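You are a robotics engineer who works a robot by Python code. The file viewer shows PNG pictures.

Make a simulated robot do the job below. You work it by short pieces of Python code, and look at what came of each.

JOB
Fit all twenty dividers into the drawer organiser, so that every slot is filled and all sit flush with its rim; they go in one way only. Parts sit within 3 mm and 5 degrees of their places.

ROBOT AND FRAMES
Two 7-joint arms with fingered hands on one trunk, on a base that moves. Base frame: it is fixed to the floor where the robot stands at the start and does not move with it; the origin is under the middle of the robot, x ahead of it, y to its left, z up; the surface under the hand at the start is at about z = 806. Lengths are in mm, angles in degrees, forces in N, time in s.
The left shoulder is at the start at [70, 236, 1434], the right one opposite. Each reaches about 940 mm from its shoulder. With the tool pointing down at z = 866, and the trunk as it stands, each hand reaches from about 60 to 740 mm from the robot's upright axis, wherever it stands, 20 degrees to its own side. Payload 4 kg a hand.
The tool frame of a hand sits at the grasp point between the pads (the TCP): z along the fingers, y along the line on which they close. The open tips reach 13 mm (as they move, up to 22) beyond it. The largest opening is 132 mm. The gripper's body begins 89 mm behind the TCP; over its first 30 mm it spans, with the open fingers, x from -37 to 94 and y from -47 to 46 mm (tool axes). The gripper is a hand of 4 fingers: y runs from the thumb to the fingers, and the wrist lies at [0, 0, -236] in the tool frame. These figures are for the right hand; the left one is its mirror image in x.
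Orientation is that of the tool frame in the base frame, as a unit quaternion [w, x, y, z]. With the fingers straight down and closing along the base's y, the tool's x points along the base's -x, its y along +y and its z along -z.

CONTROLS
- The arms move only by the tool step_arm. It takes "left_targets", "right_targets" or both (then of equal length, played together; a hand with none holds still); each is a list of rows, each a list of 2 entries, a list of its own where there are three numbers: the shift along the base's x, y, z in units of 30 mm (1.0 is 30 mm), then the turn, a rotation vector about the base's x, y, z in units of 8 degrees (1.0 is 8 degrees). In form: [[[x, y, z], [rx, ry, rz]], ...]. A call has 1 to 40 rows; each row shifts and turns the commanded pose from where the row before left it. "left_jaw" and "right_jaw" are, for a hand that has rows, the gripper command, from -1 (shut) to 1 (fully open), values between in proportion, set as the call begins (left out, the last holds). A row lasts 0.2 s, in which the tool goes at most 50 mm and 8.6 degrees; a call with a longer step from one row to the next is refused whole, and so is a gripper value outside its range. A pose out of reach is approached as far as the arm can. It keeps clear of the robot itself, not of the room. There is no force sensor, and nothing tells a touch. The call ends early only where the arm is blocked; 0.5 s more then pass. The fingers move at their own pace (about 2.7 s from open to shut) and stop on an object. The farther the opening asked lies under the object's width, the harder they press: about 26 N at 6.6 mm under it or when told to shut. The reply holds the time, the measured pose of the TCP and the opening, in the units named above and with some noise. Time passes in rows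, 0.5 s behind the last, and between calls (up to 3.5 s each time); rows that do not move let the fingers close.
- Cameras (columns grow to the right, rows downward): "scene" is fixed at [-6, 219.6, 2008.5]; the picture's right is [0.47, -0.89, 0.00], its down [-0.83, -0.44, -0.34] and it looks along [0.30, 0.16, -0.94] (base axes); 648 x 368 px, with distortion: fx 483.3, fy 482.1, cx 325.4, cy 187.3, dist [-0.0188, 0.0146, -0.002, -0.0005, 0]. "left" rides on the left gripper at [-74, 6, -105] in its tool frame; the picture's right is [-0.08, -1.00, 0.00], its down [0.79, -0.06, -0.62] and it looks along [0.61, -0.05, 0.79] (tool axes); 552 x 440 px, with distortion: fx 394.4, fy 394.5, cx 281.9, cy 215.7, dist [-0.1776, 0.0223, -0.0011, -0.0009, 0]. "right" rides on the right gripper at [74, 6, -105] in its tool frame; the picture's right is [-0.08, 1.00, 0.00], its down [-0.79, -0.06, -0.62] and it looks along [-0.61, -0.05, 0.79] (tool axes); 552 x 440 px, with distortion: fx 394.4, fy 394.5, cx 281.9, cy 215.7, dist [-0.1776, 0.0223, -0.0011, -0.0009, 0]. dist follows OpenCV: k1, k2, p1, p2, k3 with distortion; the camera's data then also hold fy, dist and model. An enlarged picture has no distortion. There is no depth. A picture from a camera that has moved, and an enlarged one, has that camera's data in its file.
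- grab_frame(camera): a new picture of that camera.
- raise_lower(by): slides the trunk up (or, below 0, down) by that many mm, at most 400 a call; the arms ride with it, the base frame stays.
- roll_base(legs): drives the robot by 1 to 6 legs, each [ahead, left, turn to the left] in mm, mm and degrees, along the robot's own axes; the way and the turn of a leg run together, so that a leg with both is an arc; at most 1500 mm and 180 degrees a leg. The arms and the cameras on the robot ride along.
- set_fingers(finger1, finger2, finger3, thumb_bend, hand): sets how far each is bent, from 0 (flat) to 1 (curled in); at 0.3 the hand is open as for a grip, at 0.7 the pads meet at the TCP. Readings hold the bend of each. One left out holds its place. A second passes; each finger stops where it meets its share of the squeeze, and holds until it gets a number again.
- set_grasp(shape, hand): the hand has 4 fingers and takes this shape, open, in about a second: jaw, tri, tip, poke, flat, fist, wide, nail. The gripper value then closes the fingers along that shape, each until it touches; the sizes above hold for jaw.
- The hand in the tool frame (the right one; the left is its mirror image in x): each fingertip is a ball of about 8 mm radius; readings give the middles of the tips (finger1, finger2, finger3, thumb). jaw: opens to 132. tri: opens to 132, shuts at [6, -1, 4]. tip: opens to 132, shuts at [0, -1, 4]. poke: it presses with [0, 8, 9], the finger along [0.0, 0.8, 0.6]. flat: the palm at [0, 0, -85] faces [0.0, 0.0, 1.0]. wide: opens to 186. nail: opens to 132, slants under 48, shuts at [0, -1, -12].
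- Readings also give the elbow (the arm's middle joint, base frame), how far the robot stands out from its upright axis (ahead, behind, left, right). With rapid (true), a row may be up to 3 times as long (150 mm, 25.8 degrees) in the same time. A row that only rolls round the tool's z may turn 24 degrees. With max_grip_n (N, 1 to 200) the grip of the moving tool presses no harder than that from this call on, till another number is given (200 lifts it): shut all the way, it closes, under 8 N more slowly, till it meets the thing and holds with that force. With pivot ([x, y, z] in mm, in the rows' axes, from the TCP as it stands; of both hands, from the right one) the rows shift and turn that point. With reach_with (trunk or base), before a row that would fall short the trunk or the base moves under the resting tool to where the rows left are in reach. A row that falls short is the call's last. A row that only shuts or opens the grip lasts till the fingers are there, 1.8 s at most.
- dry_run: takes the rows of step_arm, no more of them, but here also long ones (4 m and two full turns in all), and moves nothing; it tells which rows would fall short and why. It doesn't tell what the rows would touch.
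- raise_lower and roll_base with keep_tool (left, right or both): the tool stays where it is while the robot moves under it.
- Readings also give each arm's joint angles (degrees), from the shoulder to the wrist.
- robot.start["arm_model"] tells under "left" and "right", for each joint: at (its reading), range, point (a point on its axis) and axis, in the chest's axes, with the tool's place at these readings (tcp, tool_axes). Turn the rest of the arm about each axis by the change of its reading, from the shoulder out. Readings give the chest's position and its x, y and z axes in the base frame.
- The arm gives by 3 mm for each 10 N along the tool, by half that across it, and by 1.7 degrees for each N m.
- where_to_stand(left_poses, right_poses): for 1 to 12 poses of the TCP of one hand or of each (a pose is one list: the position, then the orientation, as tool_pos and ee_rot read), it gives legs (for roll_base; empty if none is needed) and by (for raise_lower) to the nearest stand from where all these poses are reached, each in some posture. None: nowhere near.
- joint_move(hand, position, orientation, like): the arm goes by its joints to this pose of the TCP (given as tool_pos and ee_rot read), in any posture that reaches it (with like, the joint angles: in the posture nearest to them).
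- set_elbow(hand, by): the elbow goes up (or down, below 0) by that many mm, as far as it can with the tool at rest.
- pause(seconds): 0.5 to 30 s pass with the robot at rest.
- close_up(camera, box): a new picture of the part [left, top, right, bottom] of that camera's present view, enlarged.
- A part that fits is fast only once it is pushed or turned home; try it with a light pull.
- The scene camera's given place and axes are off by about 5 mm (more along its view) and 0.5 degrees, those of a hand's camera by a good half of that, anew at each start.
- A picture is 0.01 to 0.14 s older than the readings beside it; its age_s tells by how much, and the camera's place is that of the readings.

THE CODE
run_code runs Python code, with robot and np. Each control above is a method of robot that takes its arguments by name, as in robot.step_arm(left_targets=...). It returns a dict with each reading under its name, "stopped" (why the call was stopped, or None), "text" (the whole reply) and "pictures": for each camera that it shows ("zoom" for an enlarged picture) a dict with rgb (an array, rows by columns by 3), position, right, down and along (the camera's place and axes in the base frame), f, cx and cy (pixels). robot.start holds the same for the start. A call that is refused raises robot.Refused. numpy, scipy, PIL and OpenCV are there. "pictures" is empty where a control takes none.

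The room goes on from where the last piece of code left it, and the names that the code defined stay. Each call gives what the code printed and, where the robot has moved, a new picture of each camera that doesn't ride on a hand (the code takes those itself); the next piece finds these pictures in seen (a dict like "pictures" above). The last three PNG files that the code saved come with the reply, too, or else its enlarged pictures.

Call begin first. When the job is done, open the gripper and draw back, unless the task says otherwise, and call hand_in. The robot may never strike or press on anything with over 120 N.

Request:
begin()

```text
The code runs in /workdir/runs/start0.
clock: 0.0
left_tool_pos: [428.4, 481.2, 1116.6]
left_ee_rot: [-0.001, 0.0, 1.0, -0.001]
left_grip_width: 131.7
left_shape: jaw
left_bend: [0.3, 0.3, 0.3, 0.3]
left_fingertips: [[-22.3, 74.3, 5.1], [0.7, 73.9, 5.0], [23.2, 73.8, 4.4], [0.5, -76.0, 4.2]]
left_joint angles: [-29.9, 115.8, 10.1, 110.2, -61.5, 13.3, -147.2]
left_elbow: [177.2, 546.1, 1553.9]
right_tool_pos: [483.9, 43.1, 1223.3]
right_ee_rot: [0.001, 0.001, 1.0, -0.001]
right_grip_width: 131.9
right_shape: jaw
right_bend: [0.3, 0.3, 0.3, 0.3]
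right_fingertips: [[23.1, 74.4, 4.8], [-0.3, 74.1, 4.9], [-23.3, 73.8, 4.8], [0.3, -75.1, 3.7]]
right_joint angles: [133.7, -2.4, -126.5, 99.0, -45.4, 37.5, 102.2]
right_elbow: [334.7, -191.9, 1662.8]
trunk travel left (down, up): [-914.0, 26.0]
robot x, y, heading: [-2.2, 0.6, 0.2]
stands out: [534.0, 288.0, 629.0, 300.0]
chest position: [5.2, 2.4, 1433.7]
chest axes: [[1.0, 0.0, -0.0031], [0.0, 1.0, -0.0021], [0.0031, 0.0021, 1.0]]
at 0 s; pictures: scene
```

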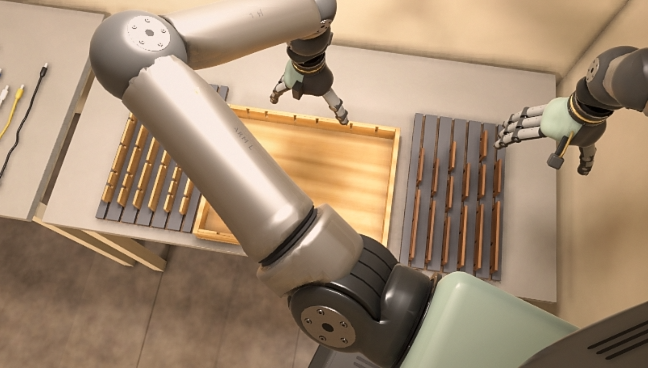

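```python
import json, time
from PIL import Image
print(robot.start.keys())
print(json.dumps(robot.start['arm_model'])[:3000])
def save(p,name):
    Image.fromarray(np.array(p['rgb']).astype(np.uint8)).save(name)
for c in ['left','right']:
    r=robot.grab_frame(camera=c)
    p=r['pictures'][c]
    print({k:v for k,v in p.items() if k!='rgb'})
    save(p,c+'.png')
r=robot.close_up(camera='scene',box=[80,70,520,300])
save(r['pictures']['zoom'],'z.png')
print({k:v for k,v in r['pictures']['zoom'].items() if k!='rgb'}, r['pictures']['zoom']['rgb'].shape)
print(r['text'])
```

```text
dict_keys(['stopped', 'text', 'clock', 'left_tool_pos', 'left_ee_rot', 'left_grip_width', 'left_shape', 'left_bend', 'left_fingertips', 'left_joint angles', 'left_elbow', 'right_tool_pos', 'right_ee_rot', 'right_grip_width', 'right_shape', 'right_bend', 'right_fingertips', 'right_joint angles', 'right_elbow', 'trunk travel left (down, up)', 'robot x, y, heading', 'stands out', 'chest position', 'chest axes', 'pictures', 'arm_model'])
{"left": {"at": [-29.89, 115.85, 10.05, 110.23, -61.48, 13.3, -147.23], "range": [[-66.0, 170.0], [-23.0, 147.0], [-147.0, 147.0], [2.0, 144.0], [-84.0, 84.0], [-115.0, 115.0], [-172.0, 172.0]], "point": [[65.5, 159.3, 0.8], [65.5, 232.5, 1.0], [88.1, 326.2, 40.6], [169.9, 542.5, 122.1], [410.7, 461.2, 0.2], [420.9, 476.7, -76.1], [421.2, 476.8, -131.1]], "axis": [[0.0, -1.0, -0.0021], [0.8685, 0.001, -0.4956], [-0.2161, -0.8992, -0.3805], [-0.2876, 0.4311, -0.8553], [-0.5254, -0.8176, -0.2354], [-0.8409, 0.5411, -0.0027], [-0.0052, -0.0031, 1.0]], "slides": [false, false, false, false, false, false, false], "tcp": [422.1, 477.4, -312.4], "tool_axes": [[-1.0, -0.0002, -0.0052], [-0.0002, 1.0, 0.0031], [0.0052, 0.0031, -1.0]]}, "right": {"at": [133.68, -2.38, -126.5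, 99.04, -45.38, 37.47, 102.2], "range": [[-66.0, 170.0], [-23.0, 147.0], [-147.0, 147.0], [2.0, 144.0], [-84.0, 84.0], [-115.0, 115.0], [-172.0, 172.0]], "point": [[65.5, -165.2, 0.1], [65.5, -238.5, 0.0], [140.6, -234.3, 72.1], [328.0, -199.3, 226.4], [427.9, 26.6, 90.5], [474.8, 36.9, 28.5], [475.1, 37.1, -26.5]], "axis": [[0.0, -1.0, -0.0021], [0.6929, 0.0015, -0.721], [0.7204, 0.0401, 0.6924], [-0.5748, 0.5931, 0.5637], [0.7724, 0.166, 0.613], [-0.2116, 0.9774, 0.002], [0.0054, 0.0032, -1.0]], "slides": [false, false, false, false, false, false, false], "tcp": [476.1, 37.7, -207.8], "tool_axes": [[-1.0, -0.0002, -0.0054], [-0.0002, 1.0, 0.0032], [0.0054, 0.0032, -1.0]]}}
{'position': array([ 501.9,  487.6, 1221.4]), 'right': array([ 7.690e-02, -9.971e-01,  7.000e-04]), 'down': array([-0.7842, -0.0601,  0.6176]), 'along': array([-0.6157, -0.048 , -0.7865]), 'f': 394.4, 'cx': 281.9, 'cy': 215.7, 'fy': 394.5, 'dist': array([-0.1776,  0.0223, -0.0011, -0.0009,  0.    ]), 'model': 'radial', 'age_s': 0.028}
{'position': array([ 409.3,   48.6, 1326.3]), 'right': array([ 7.73e-02,  9.97e-01, -3.00e-04]), 'down': array([ 0.7848, -0.0607,  0.6168]), 'along': array([ 0.6148, -0.048 , -0.7871]), 'f': 394.4, 'cx': 281.9, 'cy': 215.7, 'fy': 394.5, 'dist': array([-0.1776,  0.0223, -0.0011, -0.0009,  0.    ]), 'model': 'radial', 'age_s': 0.041}
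{'position': array([  -6. ,  219.6, 2008.5]), 'right': array([ 0.4652, -0.8852,  0.    ]), 'down': array([-0.8329, -0.4378, -0.3385]), 'along': array([ 0.2997,  0.1575, -0.941 ]), 'f': 708.3, 'cx': 361.3, 'cy': 188.8, 'age_s': 0.023} (372, 648, 3)
1.47 times; it has an f, cx and cy of its own
at 0 s; pictures: left.png, right.png, z.png
```

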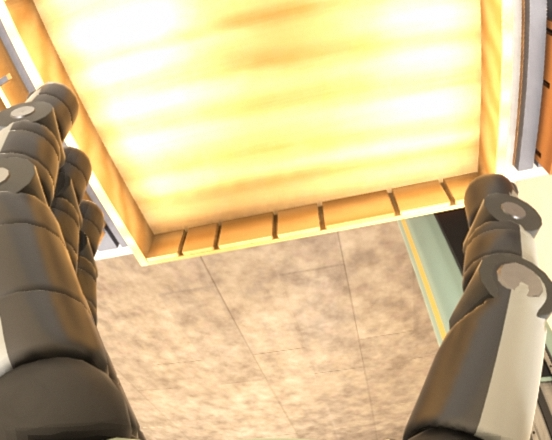

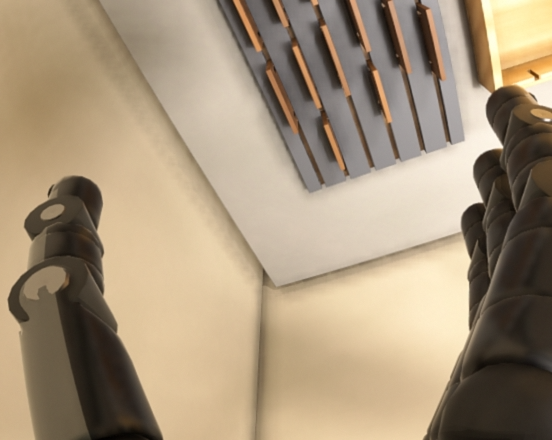

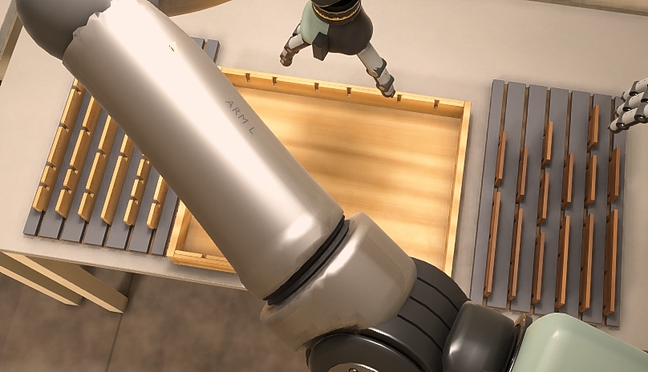

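```python
import cv2
from scipy.spatial.transform import Rotation as Rot
np.set_printoptions(precision=2,suppress=True,linewidth=160)
def Kd(p):
    K=np.array([[p['f'],0,p['cx']],[0,p.get('fy',p['f']),p['cy']],[0,0,1.]])
    d=np.array(p.get('dist',np.zeros(5)),float)
    return K,d
def Rc(p):
    M=np.array([p['right'],p['down'],p['along']],float).T
    U,S,Vt=np.linalg.svd(M); return U@Vt
def rays(p,uv):
    K,d=Kd(p)
    uv=np.array(uv,float).reshape(-1,1,2)
    n=cv2.undistortPointsIter(uv,K,d,None,None,(cv2.TERM_CRITERIA_COUNT|cv2.TERM_CRITERIA_EPS,50,1e-9)).reshape(-1,2)
    v=np.c_[n,np.ones(len(n))]@Rc(p).T
    return v/np.linalg.norm(v,axis=1)[:,None]
def bp(p,uv,z):
    v=rays(p,uv); o=np.array(p['position'],float)
    return o+v*((z-o[2])/v[:,2])[:,None]
def proj(p,X):
    K,d=Kd(p); X=np.array(X,float).reshape(-1,3)
    c=(X-np.array(p['position']))@Rc(p)
    uv,_=cv2.projectPoints(c,np.zeros(3),np.zeros(3),K,d)
    return uv.reshape(-1,2)
s0=robot.start['pictures']['scene']
print(bp(s0,[[556,75],[557,302],[42,222],[415,113],[503,123],[501,281],[400,268],[96,217],[191,232],[228,86]],806))
print(bp(s0,[[400,128],[193,235],[228,106]],860))
for b in [[390,100,520,290],[80,90,240,250]]:
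    r=robot.close_up(camera='scene',box=b); save(r['pictures']['zoom'],'z%d.png'%b[0])
```

```text
[[ 993.96   -9.83  806.  ]
 [ 375.36 -220.69  806.  ]
 [ -49.72 1024.99  806.  ]
 [ 689.87  301.73  806.  ]
 [ 775.49   71.6   806.  ]
 [ 360.08  -80.16  806.  ]
 [ 273.43  155.88  806.  ]
 [  26.86  909.17  806.  ]
 [ 108.51  668.8   806.  ]
 [ 520.47  811.09  806.  ]]
[[599.25 314.89 860.  ]
 [ 99.29 640.17 860.  ]
 [443.95 751.94 860.  ]]
at 0 s; pictures: z390.png, z80.png
```

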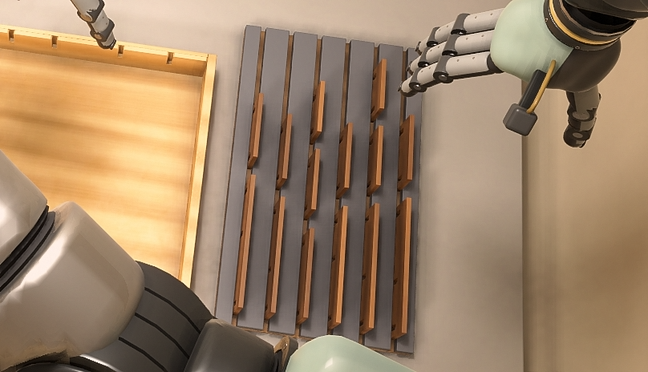

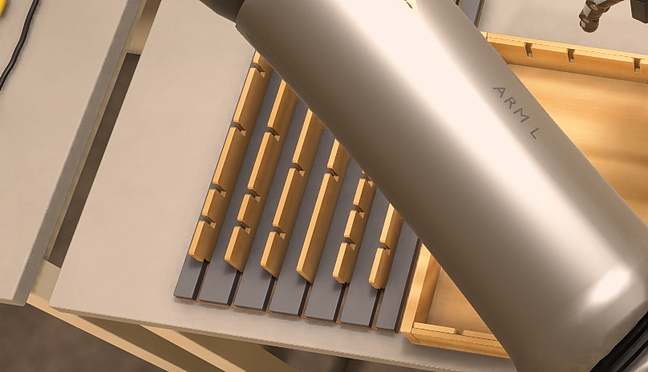

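```python
def q2R(q): return Rot.from_quat([q[1],q[2],q[3],q[0]]).as_matrix()
def R2q(R):
    q=Rot.from_matrix(R).as_quat(); return [float(q[3]),float(q[0]),float(q[1]),float(q[2])]
def Rz(a): return Rot.from_euler('z',a,degrees=True).as_matrix()
def Rx(a): return Rot.from_euler('x',a,degrees=True).as_matrix()
def Ry(a): return Rot.from_euler('y',a,degrees=True).as_matrix()
R0=np.diag([-1.,1,-1])
last=robot.start
def upd(r):
    global last
    if 'left_tool_pos' in r: last=r
    return r
def pose(h,r=None):
    r=r or last
    return np.array(r[h+'_tool_pos'],float),q2R(r[h+'_ee_rot'])
def mkrows(p0,Ra,p1,Rb,v=40,w=7,nmin=1):
    dp=np.array(p1,float)-p0; rv=Rot.from_matrix(Rb@Ra.T).as_rotvec(degrees=True)
    n=int(max(nmin,np.ceil(np.linalg.norm(dp)/v),np.ceil(np.linalg.norm(rv)/w)))
    return [[(dp/n/30).tolist(),(rv/n/8).tolist()] for i in range(n)]
r=robot.grab_frame(camera='left'); print(r.keys())
r=robot.pause(seconds=0.5); upd(r); print(r['text'])
p,R=pose('left')
rows=mkrows(p,R,[250,750,1200],Rz(19)@R0)
print(robot.dry_run(left_targets=rows)['text'])
```

```text
dict_keys(['stopped', 'text', 'taken', 'pictures'])
clock: 0.5
left_tool_pos: [428.1, 481.4, 1116.3]
left_ee_rot: [-0.001, 0.0, 1.0, -0.001]
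left_grip_width: 131.7
left_shape: jaw
left_bend: [0.3, 0.3, 0.3, 0.3]
left_fingertips: [[-22.3, 74.3, 5.1], [0.7, 73.9, 5.0], [23.2, 73.8, 4.4], [0.5, -76.0, 4.2]]
left_joint angles: [-29.9, 115.8, 10.0, 110.2, -61.5, 13.4, -147.3]
left_elbow: [174.8, 543.7, 1558.6]
right_tool_pos: [484.1, 42.6, 1223.6]
right_ee_rot: [0.0, 0.001, 1.0, -0.001]
right_grip_width: 131.9
right_shape: jaw
right_bend: [0.3, 0.3, 0.3, 0.3]
right_fingertips: [[23.1, 74.4, 4.8], [-0.3, 74.1, 4.9], [-23.3, 73.8, 4.8], [0.3, -75.1, 3.7]]
right_joint angles: [133.7, -2.4, -126.5, 99.0, -45.4, 37.6, 102.1]
right_elbow: [334.7, -191.9, 1662.8]
trunk travel left (down, up): [-914.0, 26.0]
robot x, y, heading: [-2.2, 0.6, 0.2]
stands out: [534.0, 288.0, 630.0, 300.0]
chest position: [5.2, 2.4, 1433.7]
chest axes: [[1.0, 0.0, -0.0031], [0.0, 1.0, -0.0021], [0.0031, 0.0021, 1.0]]
every row is in reach
left fingertips at the last pose, as now bent (base frame): [[247.0, 827.0, 1197.0], [225.0, 819.0, 1197.0], [204.0, 812.0, 1197.0], [274.0, 677.0, 1198.0]]
at 1 s; pictures: scene
```

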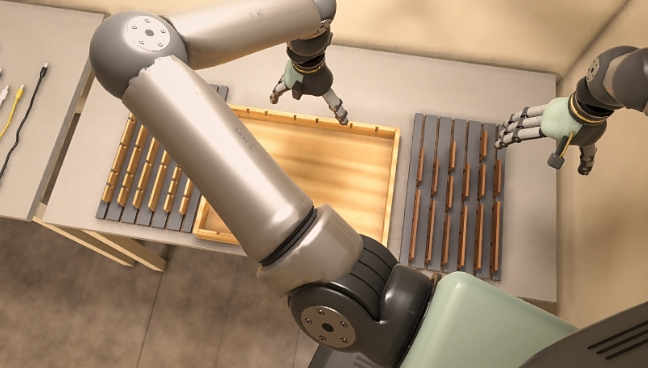

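```python
p,R=pose('left')
rows=mkrows(p,R,[250,750,1200],Rz(19)@R0)+mkrows(np.array([250,750,1200.]),Rz(19)@R0,[-120,700,1150],Rz(70)@R0)
print(robot.dry_run(left_targets=rows)['text'])
r=upd(robot.step_arm(left_targets=rows)); print(r['text'])
```

```text
every row is in reach
left fingertips at the last pose, as now bent (base frame): [[-182.0, 746.0, 1147.0], [-190.0, 724.0, 1147.0], [-198.0, 703.0, 1147.0], [-49.0, 673.0, 1148.0]]
clock: 5.3
left_tool_pos: [-121.7, 698.6, 1151.4]
left_ee_rot: [-0.001, -0.572, 0.82, 0.001]
left_grip_width: 131.8
left_shape: jaw
left_bend: [0.3, 0.3, 0.3, 0.3]
left_fingertips: [[-22.3, 74.3, 5.1], [0.7, 73.9, 5.0], [23.2, 73.8, 4.4], [0.5, -76.0, 4.2]]
left_joint angles: [34.6, 145.6, -113.9, 99.4, -23.5, 34.0, -144.6]
left_elbow: [-94.0, 458.0, 1649.2]
right_tool_pos: [483.8, 42.8, 1223.1]
right_ee_rot: [0.0, 0.001, 1.0, -0.001]
right_grip_width: 131.9
right_shape: jaw
right_bend: [0.3, 0.3, 0.3, 0.3]
right_fingertips: [[23.1, 74.4, 4.8], [-0.3, 74.1, 4.9], [-23.3, 73.8, 4.8], [0.3, -75.1, 3.7]]
right_joint angles: [133.5, -2.5, -126.8, 98.5, -45.4, 37.8, 101.8]
right_elbow: [334.4, -195.8, 1659.5]
left joints allow a turn about the tool's z of: [70.0, -320.0]
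trunk travel left (down, up): [-914.0, 26.0]
robot x, y, heading: [-2.2, 0.6, 0.2]
stands out: [534.0, 288.0, 799.0, 300.0]
chest position: [1.5, 3.6, 1434.1]
chest axes: [[1.0, 0.0001, -0.0012], [-0.0001, 1.0, -0.0023], [0.0012, 0.0023, 1.0]]
at 5 s; pictures: scene
```

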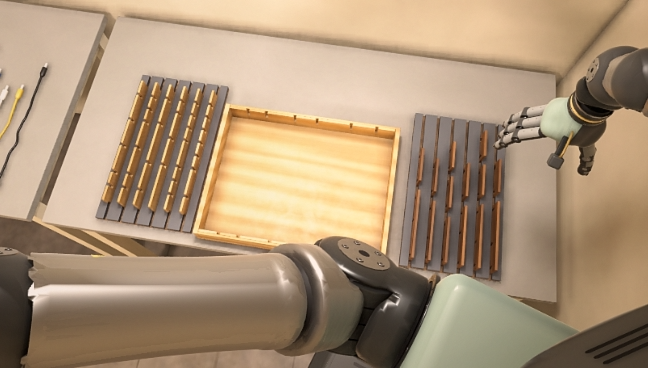

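```python
import pickle
TH=18.8
def T2B(P):
    return np.array(P,float)@Rz(TH).T
def B2T(P):
    return np.array(P,float)@Rz(TH)
def zoom(cam,box):
    return robot.close_up(camera=cam,box=[int(b) for b in box])['pictures']['zoom']
def ortho(pics,ur,vr,z,res=0.5):
    # picture up = +u, right = -v
    us=np.arange(ur[1],ur[0],-res); vs=np.arange(vr[1],vr[0],-res)
    U,V=np.meshgrid(us,vs,indexing='ij')
    X=T2B(np.c_[U.ravel(),V.ravel(),np.full(U.size,z)])
    out=np.zeros(U.shape+(3,),np.float32); W=np.zeros(U.shape,np.float32)
    for p in pics:
        c=(X-np.array(p['position']))@Rc(p)
        K,d=Kd(p); n=c[:,:2]/c[:,2:3]; r2=(n**2).sum(1)
        if np.any(d):
            x,y=n[:,0],n[:,1]; k=1+d[0]*r2+d[1]*r2**2
            n=np.c_[x*k+2*d[2]*x*y+d[3]*(r2+2*x*x),y*k+d[2]*(r2+2*y*y)+2*d[3]*x*y]
        mx=(n[:,0]*K[0,0]+K[0,2]).reshape(U.shape).astype(np.float32); my=(n[:,1]*K[1,1]+K[1,2]).reshape(U.shape).astype(np.float32)
        H,Wd=p['rgb'].shape[:2]
        w=np.clip(np.minimum(np.minimum(mx,Wd-1-mx),np.minimum(my,H-1-my)),0,10)*((c[:,2]>0)&(r2<2)).reshape(U.shape)
        im=cv2.remap(np.array(p['rgb']).astype(np.uint8),mx,my,cv2.INTER_LINEAR)
        out+=im*w[...,None]; W+=w
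    return (out/np.maximum(W,1e-6)[...,None]).astype(np.uint8)
tiles=[]
for x in range(85,500,100):
    for y in range(65,280,55):
        tiles.append(zoom('scene',[x,y,x+108,y+61]))
print(len(tiles),tiles[0]['rgb'].shape,tiles[0]['f'])
tiles0=tiles
Image.fromarray(ortho(tiles,[250,720],[540,920],850,0.4)).save('a.png')
Image.fromarray(ortho(tiles,[250,720],[60,620],850,0.5)).save('b.png')
Image.fromarray(ortho(tiles,[250,780],[-240,120],850,0.4)).save('c.png')
```

```text
20 (372, 648, 3) 2885.0
at 5 s; pictures: a.png, b.png, c.png
```

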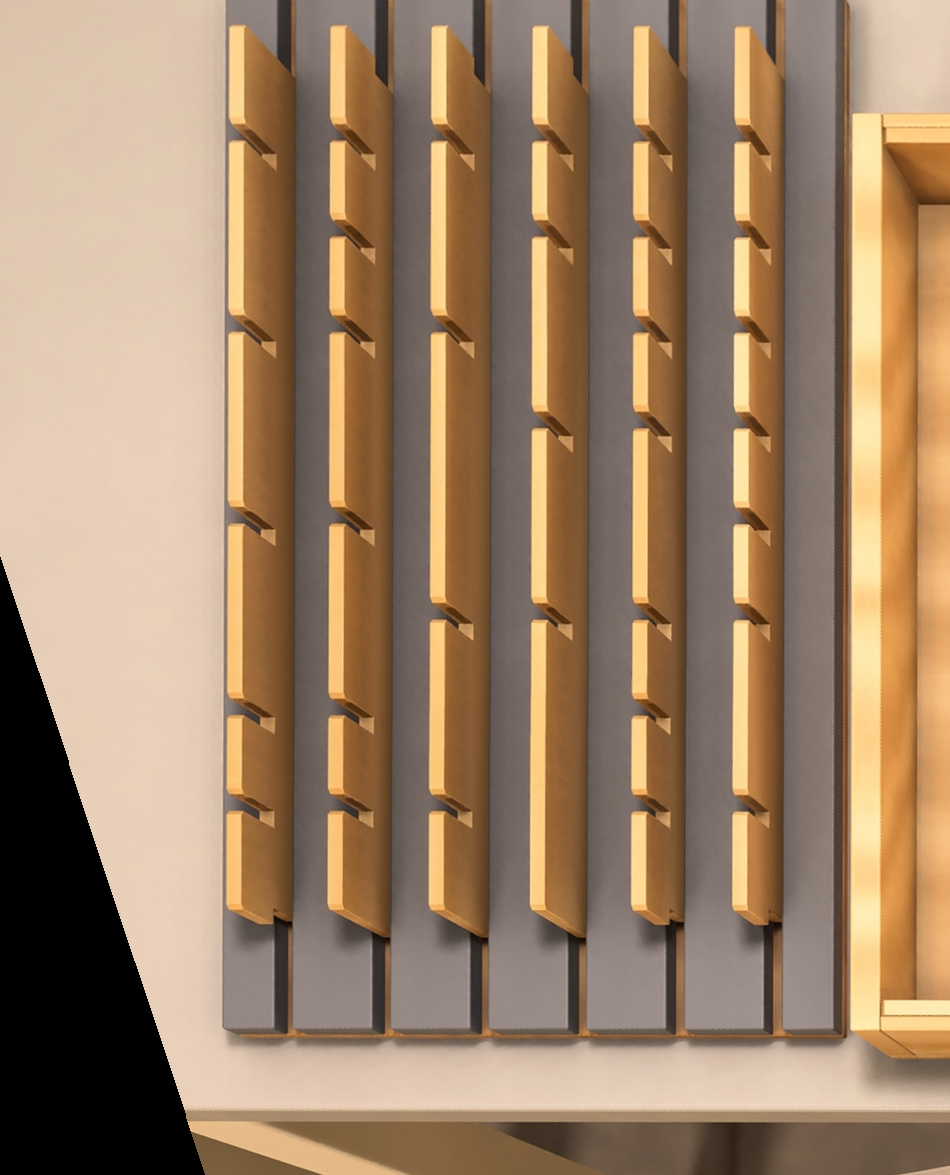

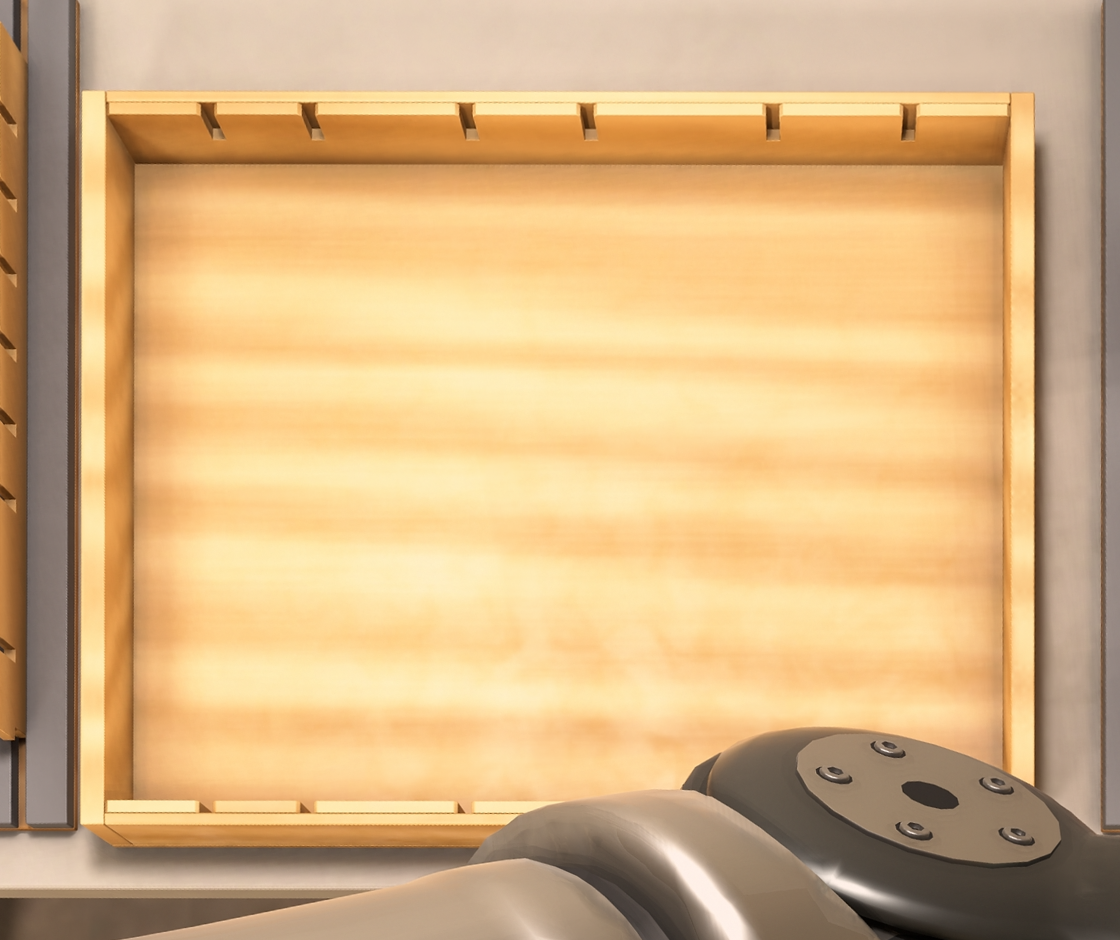

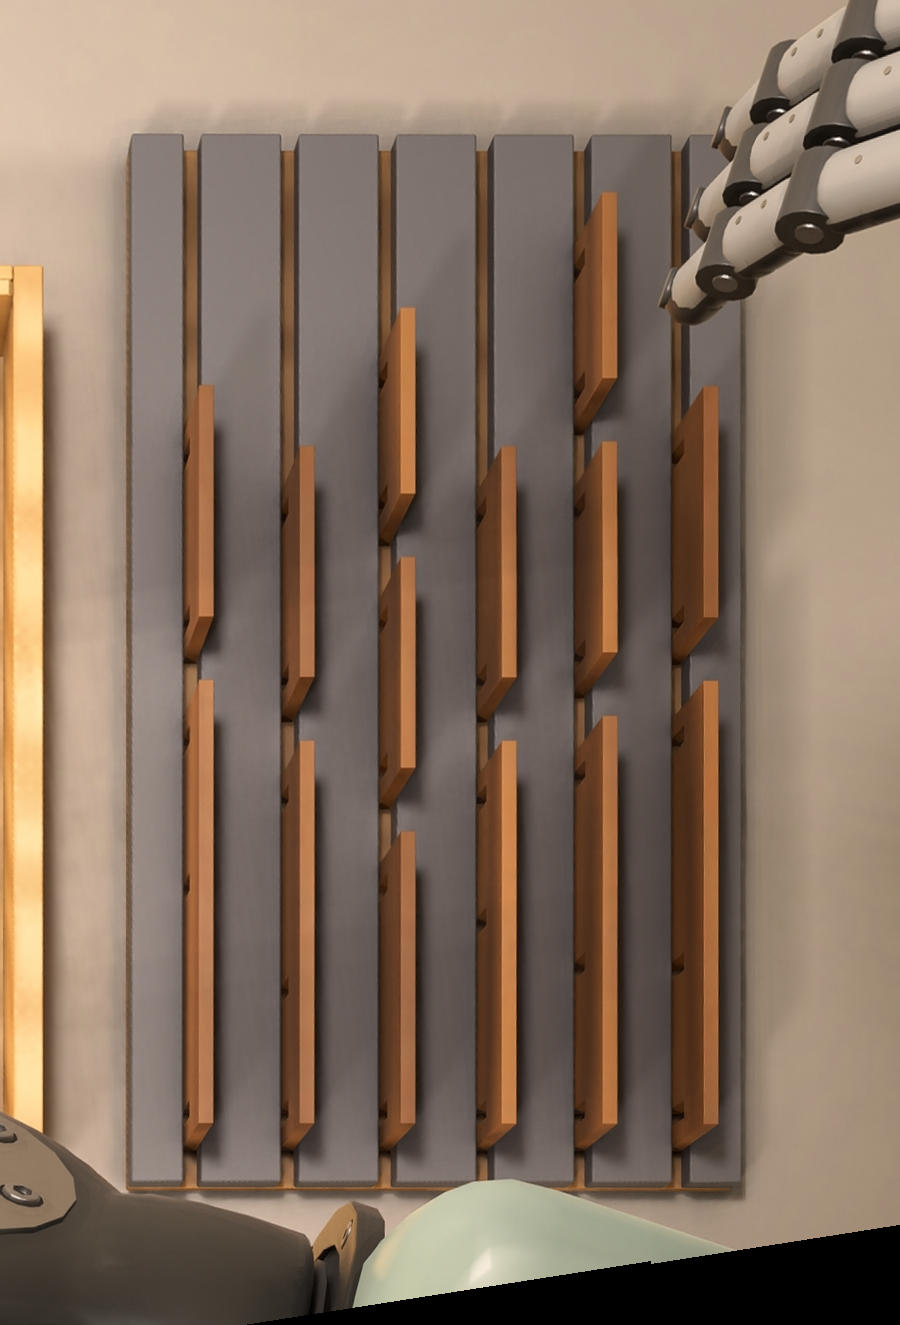

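```python
def up(p,name,s=2):
    im=np.array(p['rgb']).astype(np.uint8)
    Image.fromarray(cv2.resize(im,None,fx=s,fy=s,interpolation=cv2.INTER_CUBIC)).save(name)
up(zoom('scene',[90,170,198,231]),'a.png')
up(zoom('scene',[130,70,238,131]),'b.png')
up(zoom('scene',[300,100,408,161]),'c.png')
```

```text
at 5 s; pictures: a.png, b.png, c.png
```

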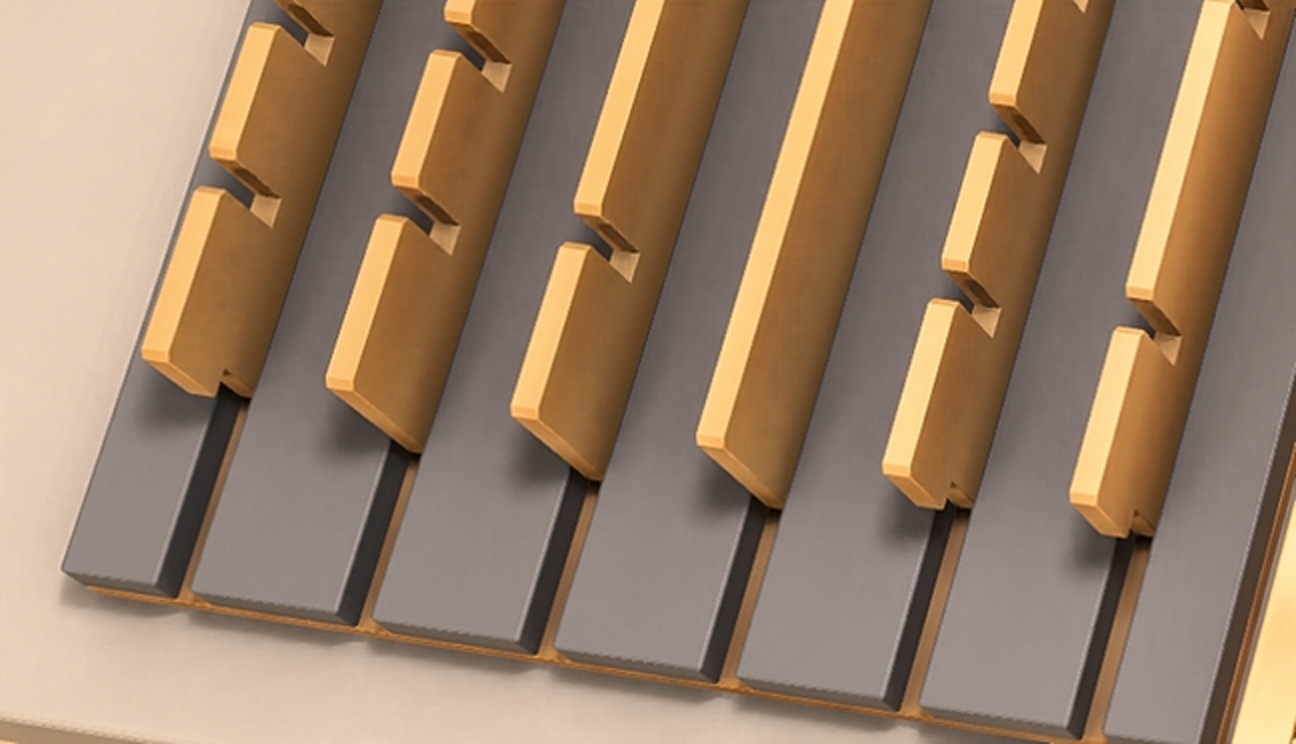

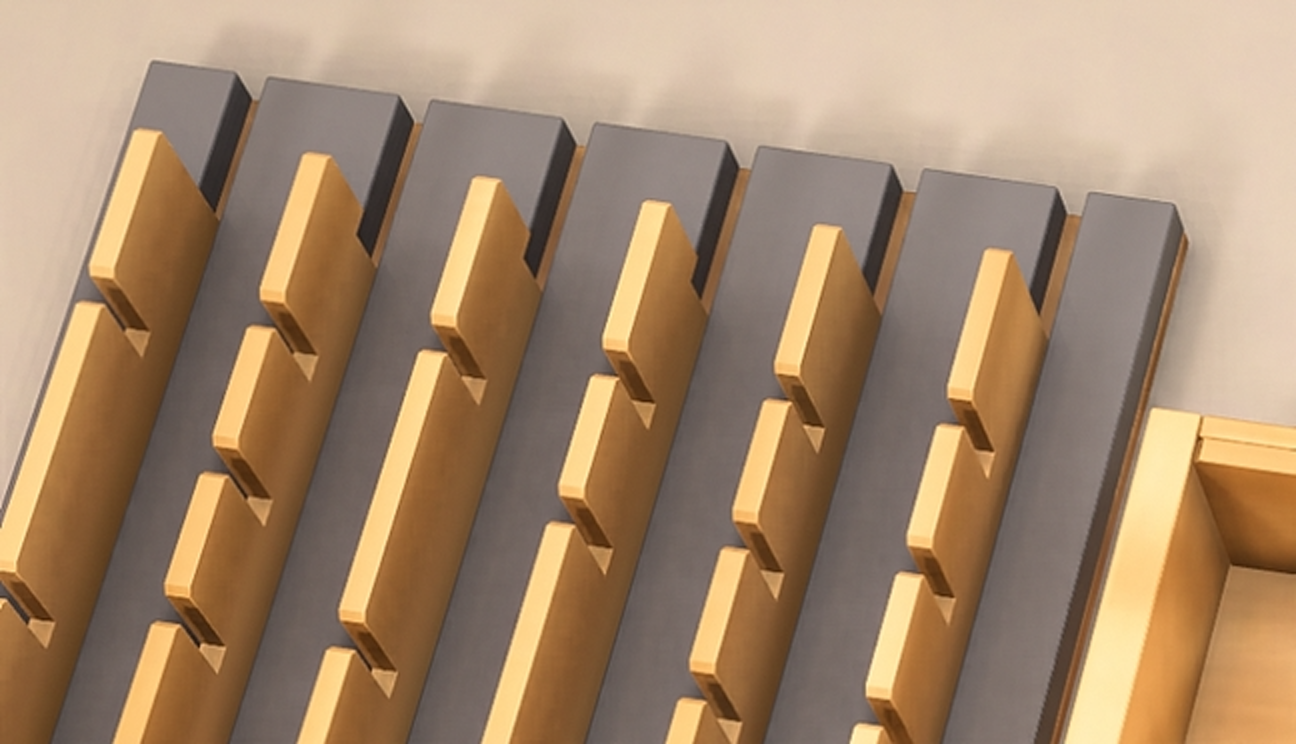

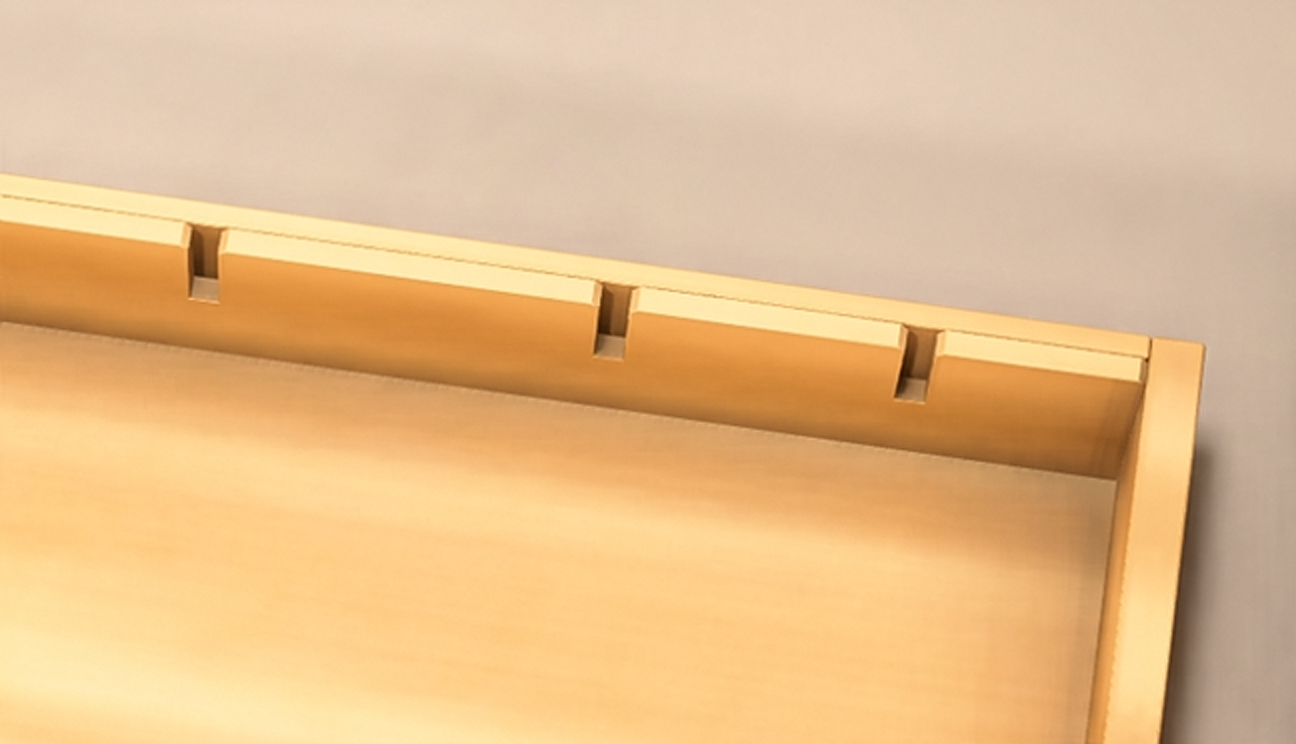

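```python
p,R=pose('left')
rows=mkrows(p,R,[250,600,1180],Rz(19)@R0)+mkrows(np.array([250,600,1180.]),Rz(19)@R0,[400,400,1180],R0)
r=upd(robot.step_arm(left_targets=rows)); print(r['stopped'])
r=upd(robot.roll_base(legs=[[-108,321,0],[0,0,18.6]])); print(r['text'])
```

```text
None
clock: 13.2
left_tool_pos: [143.3, 828.0, 1179.2]
left_ee_rot: [0.0, -0.162, 0.987, -0.002]
left_grip_width: 131.8
left_shape: jaw
left_bend: [0.3, 0.3, 0.3, 0.3]
left_fingertips: [[-22.3, 74.3, 5.1], [0.7, 73.9, 5.0], [23.2, 73.8, 4.4], [0.5, -76.0, 4.2]]
left_joint angles: [-17.0, 134.0, 0.6, 126.7, -47.7, 21.2, -127.8]
left_elbow: [-102.7, 834.7, 1659.5]
right_tool_pos: [334.1, 515.9, 1222.6]
right_ee_rot: [-0.001, -0.162, 0.987, -0.001]
right_grip_width: 131.9
right_shape: jaw
right_bend: [0.3, 0.3, 0.3, 0.3]
right_fingertips: [[23.1, 74.4, 4.8], [-0.3, 74.1, 4.9], [-23.3, 73.8, 4.8], [0.3, -75.1, 3.7]]
right_joint angles: [133.7, -2.5, -126.5, 98.9, -45.5, 37.7, 102.2]
right_elbow: [267.7, 243.2, 1658.5]
trunk travel left (down, up): [-913.0, 27.0]
robot x, y, heading: [-111.9, 322.5, 18.6]
stands out: [533.0, 288.0, 572.0, 300.0]
chest position: [-108.3, 324.9, 1433.7]
chest axes: [[0.9482, 0.3177, -0.0028], [-0.3177, 0.9482, -0.0022], [0.002, 0.0029, 1.0]]
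at 13 s; pictures: scene
```

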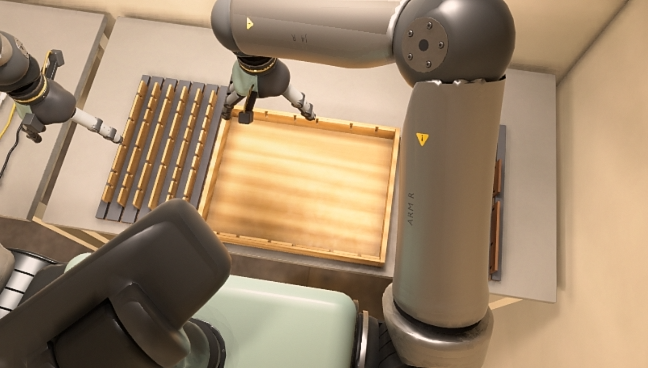

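```python
P=[];A=[]
for i in range(8):
    p=robot.grab_frame(camera='right')['pictures']['right']
    P.append(p['position']);A.append(Rc(p))
P=np.array(P);print(P,P.std(0))
print(np.array([Rot.from_matrix(a@A[0].T).as_rotvec(degrees=True) for a in A]).round(3))
P=[]
for i in range(6):
    r=upd(robot.pause(seconds=0.5)); print(r['right_tool_pos'],r['right_ee_rot'],r['right_joint angles'],r['chest position'],r['chest axes'][0])
    p=robot.grab_frame(camera='right')['pictures']['right']; print('   ',p['position'],np.array(p['along'])*1000)
AM=robot.start['arm_model']
def fk(h,q,full=False):
    m=AM[h]; R=np.eye(3); t=np.zeros(3); pts=[]
    for i in range(7):
        a=np.array(m['axis'][i]); a=a/np.linalg.norm(a); c=np.array(m['point'][i])
        Ri=Rot.from_rotvec(a*np.radians(q[i]-m['at'][i])).as_matrix()
        pts.append(R@c+t)
        t=t+R@(c-Ri@c); R=R@Ri
    o=(R@np.array(m['tcp'])+t, R@np.array(m['tool_axes']).T)
    return o+(pts,) if full else o
for h in ['left','right']:
    p,R=fk(h,last[h+'_joint angles']); C=np.array(last['chest axes']).T
    print(C@p+last['chest position'],last[h+'_tool_pos'])
    print(np.array(fk(h,[0]*7,True)[2]),fk(h,[0]*7))
```

```text
[[ 260.9  496.6 1327.6]
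 [ 260.9  496.6 1327.6]
 [ 260.9  496.6 1327.6]
 [ 260.9  496.6 1327.6]
 [ 260.9  496.6 1327.6]
 [ 260.9  496.6 1327.6]
 [ 260.9  496.6 1327.6]
 [ 260.9  496.6 1327.6]] [0. 0. 0.]
[[0. 0. 0.]
 [0. 0. 0.]
 [0. 0. 0.]
 [0. 0. 0.]
 [0. 0. 0.]
 [0. 0. 0.]
 [0. 0. 0.]
 [0. 0. 0.]]
[333.8, 514.4, 1222.8] [0.0, -0.162, 0.987, 0.0] [133.7, -2.5, -126.5, 98.9, -45.5, 37.7, 102.1] [-106.2, 324.2, 1433.3] [0.9483, 0.3175, -0.0031]
    [ 262.7  495.1 1326.7] [ 595.9  148.9 -789.2]
[333.7, 514.3, 1222.8] [0.0, -0.162, 0.987, 0.0] [133.7, -2.5, -126.5, 98.9, -45.5, 37.7, 102.1] [-106.3, 324.1, 1433.3] [0.9482, 0.3175, -0.0031]
    [ 262.7  495.  1326.6] [ 595.9  149.  -789.2]
[333.6, 514.4, 1222.8] [0.0, -0.162, 0.987, 0.0] [133.7, -2.5, -126.5, 98.9, -45.5, 37.7, 102.1] [-106.4, 324.2, 1433.3] [0.9482, 0.3175, -0.003]
    [ 262.6  495.  1326.7] [ 596.   149.  -789.1]
[333.6, 514.4, 1222.8] [0.0, -0.162, 0.987, 0.0] [133.7, -2.5, -126.5, 98.9, -45.5, 37.7, 102.1] [-106.4, 324.2, 1433.3] [0.9482, 0.3175, -0.003]
    [ 262.6  495.1 1326.7] [ 595.9  149.  -789.2]
[333.6, 514.4, 1222.8] [0.0, -0.162, 0.987, 0.0] [133.7, -2.5, -126.5, 98.9, -45.5, 37.7, 102.1] [-106.3, 324.1, 1433.3] [0.9482, 0.3175, -0.003]
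    [ 262.6  495.  1326.7] [ 595.9  148.9 -789.2]
[333.6, 514.4, 1222.8] [0.0, -0.162, 0.987, 0.0] [133.7, -2.5, -126.5, 98.9, -45.5, 37.7, 102.1] [-106.4, 324.2, 1433.3] [0.9482, 0.3175, -0.003]
    [ 262.6  495.  1326.7] [ 596.   149.  -789.1]
[ 141.93  823.75 1182.88] [144.4, 827.9, 1180.4]
[[  65.5   159.3     0.8 ]
 [  65.48  232.5     0.99]
 [  65.9   232.71 -103.21]
 [  98.01  233.19 -346.29]
 [  67.54  233.81 -626.51]
 [  67.71  233.95 -705.04]
 [  67.94  234.11 -760.04]] (array([  68.57,  234.52, -941.34]), array([[-0.,  1.,  0.],
       [ 1.,  0.,  0.],
       [ 0.,  0., -1.]]))
[ 332.41  510.49 1224.29] [333.6, 514.4, 1222.8]
[[  65.5  -165.2     0.1 ]
 [  65.54 -238.5    -0.09]
 [  65.81 -238.26 -104.28]
 [  97.96 -237.76 -347.43]
 [  67.51 -237.11 -627.7 ]
 [  67.83 -236.97 -706.12]
 [  67.99 -236.88 -761.12]] (array([  68.59, -236.52, -942.42]), array([[ 0.,  1.,  0.],
       [ 1., -0.,  0.],
       [ 0.,  0., -1.]]))
at 16 s; pictures: scene
```

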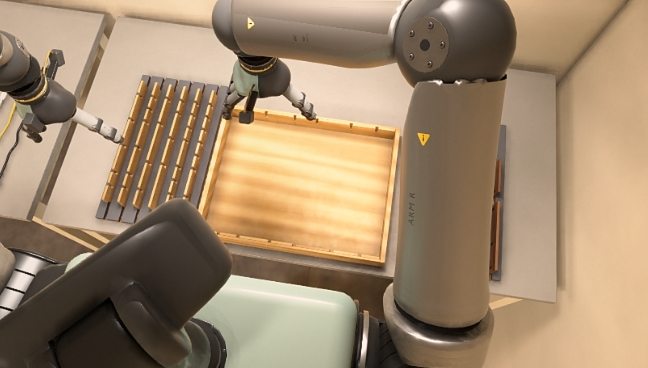

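```python
RT=Rz(TH)
def tpose(h,r=None):
    p,R=pose(h,r); return RT.T@p,RT.T@R
def ori(yaw=0,tilt=0,h='right'):
    # tilt>0 turns the hand camera toward straight down
    s=1 if h=='right' else -1
    return Rz(yaw)@R0@Ry(s*tilt)
def send(h,rows,**k):
    r=None
    for i in range(0,len(rows),40):
        r=upd(robot.step_arm(**{h+'_targets':rows[i:i+40]},**k))
        if r['stopped']: print('STOPPED',r['stopped']); break
    return r
def trows(p0,Ra,p1,Rb,**k): return mkrows(RT@np.array(p0,float),RT@Ra,RT@np.array(p1,float),RT@Rb,**k)
def go(h,p1,R1=None,v=40,w=7,check=True,**k):
    p0,Ra=tpose(h)
    if R1 is None: R1=Ra
    rows=trows(p0,Ra,p1,R1,v=v,w=w)
    if check and len(rows)>2:
        t=robot.dry_run(**{h+'_targets':rows[:40]})['text']
        if not t.startswith('every row'): print('DRY:',t); raise RuntimeError('out of reach')
    r=send(h,rows,**k)
    if r['stopped']: raise RuntimeError(r['stopped'])
    return r
def show(h):
    p,R=tpose(h); print(h,p,Rot.from_matrix(R@R0.T).as_euler('xyz',degrees=True),'w',last[h+'_grip_width'],'q',last[h+'_joint angles'],'elb',B2T(last[h+'_elbow']))
print(ori(0,20)@np.array([-0.61,-0.05,0.79]))
show('left');show('right')
upd(robot.set_grasp(shape='wide',hand='right'));upd(robot.set_grasp(shape='wide',hand='left'))
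go('right',[420,340,1100],ori(0,15));show('right')
go('left',[520,720,1080],ori(0,15,'left'));show('left')
for h in ['left','right']:
    up(robot.grab_frame(camera=h)['pictures'][h],h+'.png')
```

```text
[ 0.3  -0.05 -0.95]
left [ 403.5  737.2 1180.4] [-0.09  0.13 -0.16] w 131.8 q [-17.0, 134.1, 0.7, 126.7, -47.7, 21.2, -127.7] elb [ 171.29  822.16 1656.9 ]
right [ 481.58  379.45 1222.8 ] [ 0.    0.   -0.16] w 131.9 q [133.7, -2.5, -126.5, 98.9, -45.5, 37.7, 102.1] elb [ 331.79  143.95 1658.5 ]
right [ 419.36  337.25 1101.8 ] [-0.22 15.06 -0.25] w 184.9 q [117.7, 1.4, -130.6, 102.0, -43.8, 34.4, 99.3] elb [ 383.83  116.84 1578.3 ]
left [ 516.44  718.93 1082.6 ] [ -0.03 -15.02  -0.1 ] w 185.7 q [-43.4, 133.5, 10.9, 115.6, -32.1, -0.5, -126.6] elb [ 261.42  821.9  1588.  ]
at 21 s; pictures: scene, left.png, right.png
```

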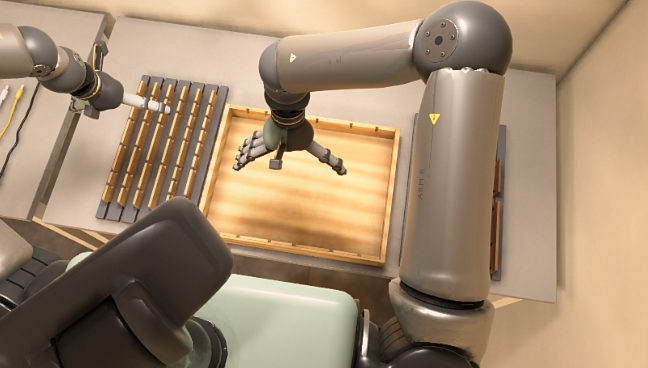

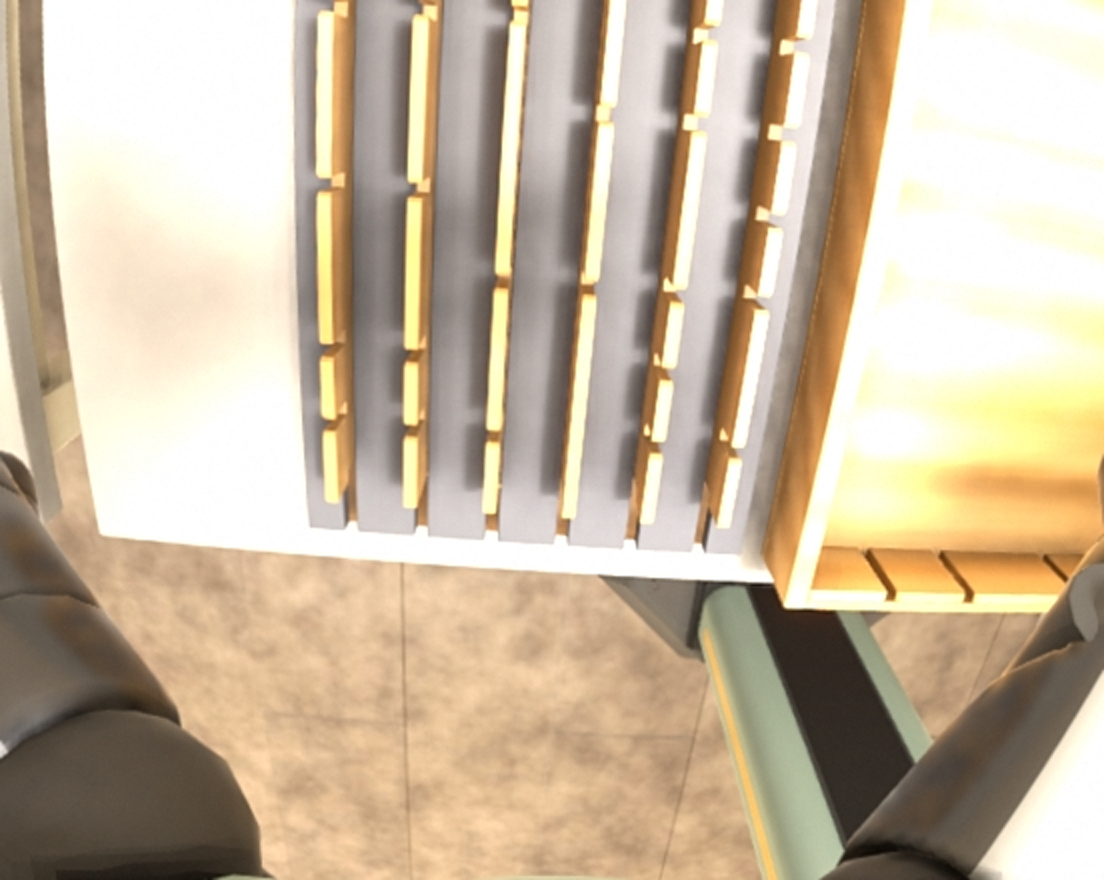

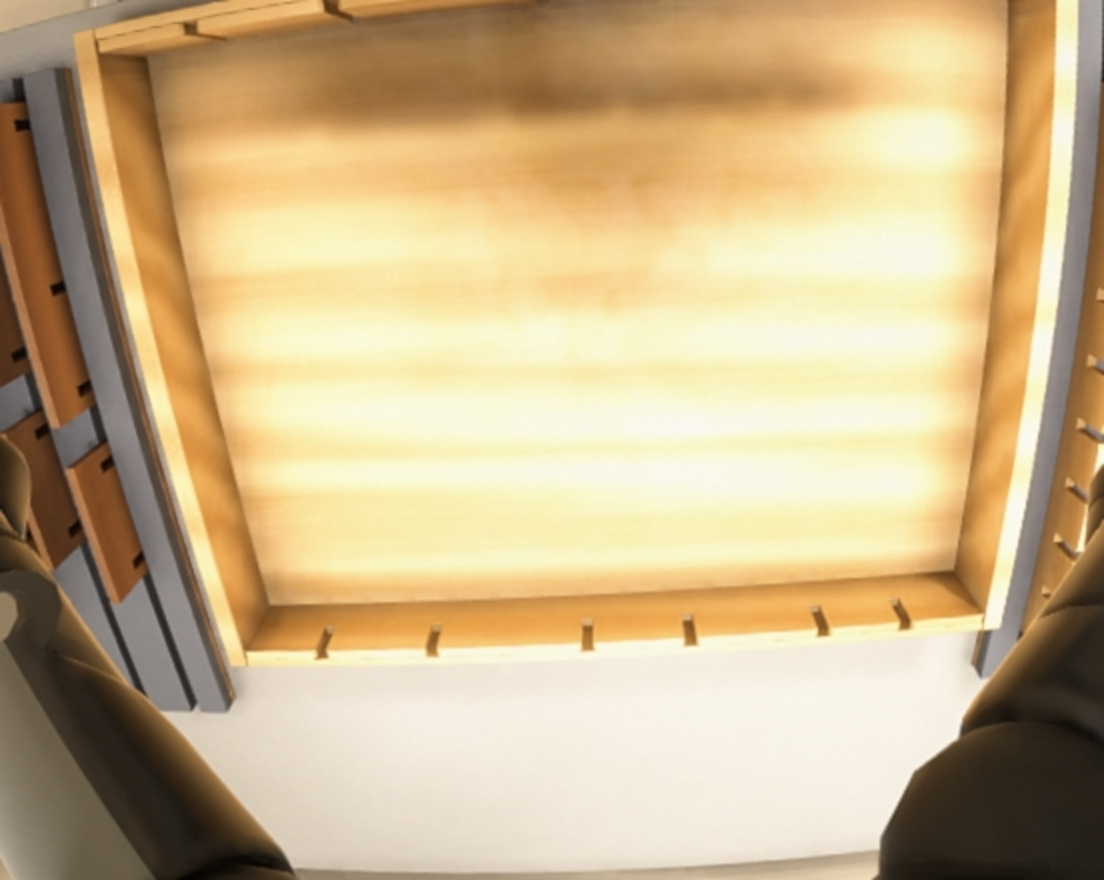

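```python
def mount(h,p):
    t,R=pose(h); return R.T@(np.array(p['position'])-t), R.T@Rc(p)
for h in ['right']:
    M0=None
    for i in range(8):
        r=send(h,[[(RT@np.array([0,1,0])/30*(1 if i<4 else -1)*2).tolist(),[0,0,0]]])
        p=robot.grab_frame(camera=h)['pictures'][h]
        m,M=mount(h,p)
        if M0 is None: M0=M
        print(tpose(h)[0],B2T(p['position']),m,Rot.from_matrix(M@M0.T).as_rotvec(degrees=True),B2T(last['chest position']))
        r=upd(robot.pause(seconds=0.5))
        p=robot.grab_frame(camera=h)['pictures'][h]
        m,M=mount(h,p)
        print('   ',tpose(h)[0],B2T(p['position']),m,Rot.from_matrix(M@M0.T).as_rotvec(degrees=True),B2T(last['chest position']))
z=zoom('right',[260,280,370,368]);print(z['rgb'].shape,z['f']);up(z,'a.png')
z=zoom('left',[380,230,490,318]);up(z,'b.png')
```

```text
[ 419.12  340.29 1101.  ] [ 375.3   346.86 1221.9 ] [  73.8     5.75 -105.36] [0. 0. 0.] [   4.23  341.35 1433.5 ]
    [ 419.28  340.13 1101.1 ] [ 375.55  346.67 1221.9 ] [  73.68    5.72 -105.29] [-0.02 -0.01  0.02] [   4.2   341.25 1433.5 ]
[ 418.92  343.42 1100.3 ] [ 374.84  348.92 1221.3 ] [  74.03    4.9  -105.4 ] [0.02 0.1  0.02] [   4.1   341.29 1433.5 ]
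    [ 419.36  343.48 1100.4 ] [ 375.28  348.98 1221.5 ] [  74.06    4.9  -105.5 ] [0.01 0.1  0.04] [   4.07  341.19 1433.5 ]
[ 420.38  344.29 1100.6 ] [ 375.83  350.59 1219.7 ] [  74.03    5.48 -103.43] [ 0.04  0.08 -0.  ] [   4.1   341.29 1433.5 ]
    [ 420.25  344.23 1100.9 ] [ 375.71  350.52 1220.  ] [  74.      5.7  -103.45] [0.14 0.07 0.02] [   4.1   341.29 1433.5 ]
[ 420.78  347.01 1099.3 ] [ 375.72  353.37 1220.  ] [  74.9     5.76 -104.86] [0.06 0.08 0.03] [   4.1   341.29 1433.5 ]
    [ 420.62  346.85 1099.2 ] [ 375.56  353.21 1219.9 ] [  74.9     5.76 -104.86] [0.06 0.07 0.02] [   4.07  341.19 1433.5 ]
[ 420.65  346.   1099.5 ] [ 376.06  351.25 1220.1 ] [  74.45    4.43 -104.87] [-0.14  0.07 -0.07] [   4.1   341.29 1433.5 ]
    [ 420.55  346.03 1099.5 ] [ 376.09  351.34 1220.1 ] [  74.3     4.72 -104.92] [-0.04  0.1  -0.05] [   4.1   341.29 1433.5 ]
[ 419.17  342.91 1098.5 ] [ 375.32  349.7  1219.5 ] [  73.82    6.2  -105.46] [ 0.22  0.05 -0.04] [   4.04  341.1  1433.5 ]
    [ 419.65  343.07 1098.7 ] [ 375.8   349.86 1219.7 ] [  73.85    5.97 -105.45] [ 0.12  0.03 -0.05] [   4.1   341.29 1433.5 ]
[ 421.19  341.38 1100.4 ] [ 375.98  348.53 1220.4 ] [  74.87    6.56 -104.15] [0.09 0.19 0.02] [   4.07  341.19 1433.5 ]
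    [ 421.31  341.44 1100.5 ] [ 376.04  348.72 1220.5 ] [  74.93    6.68 -104.13] [0.09 0.19 0.04] [   4.1   341.29 1433.5 ]
[ 419.85  340.25 1100.4 ] [ 376.14  344.99 1220.2 ] [  73.36    4.15 -104.34] [0.14 0.07 0.07] [   4.07  341.19 1433.5 ]
    [ 419.91  340.44 1100.5 ] [ 376.24  345.27 1220.3 ] [  73.36    4.02 -104.33] [0.04 0.05 0.06] [   4.1   341.29 1433.5 ]
(443, 552, 3) 1861.2
at 30 s; pictures: scene, a.png, b.png
```

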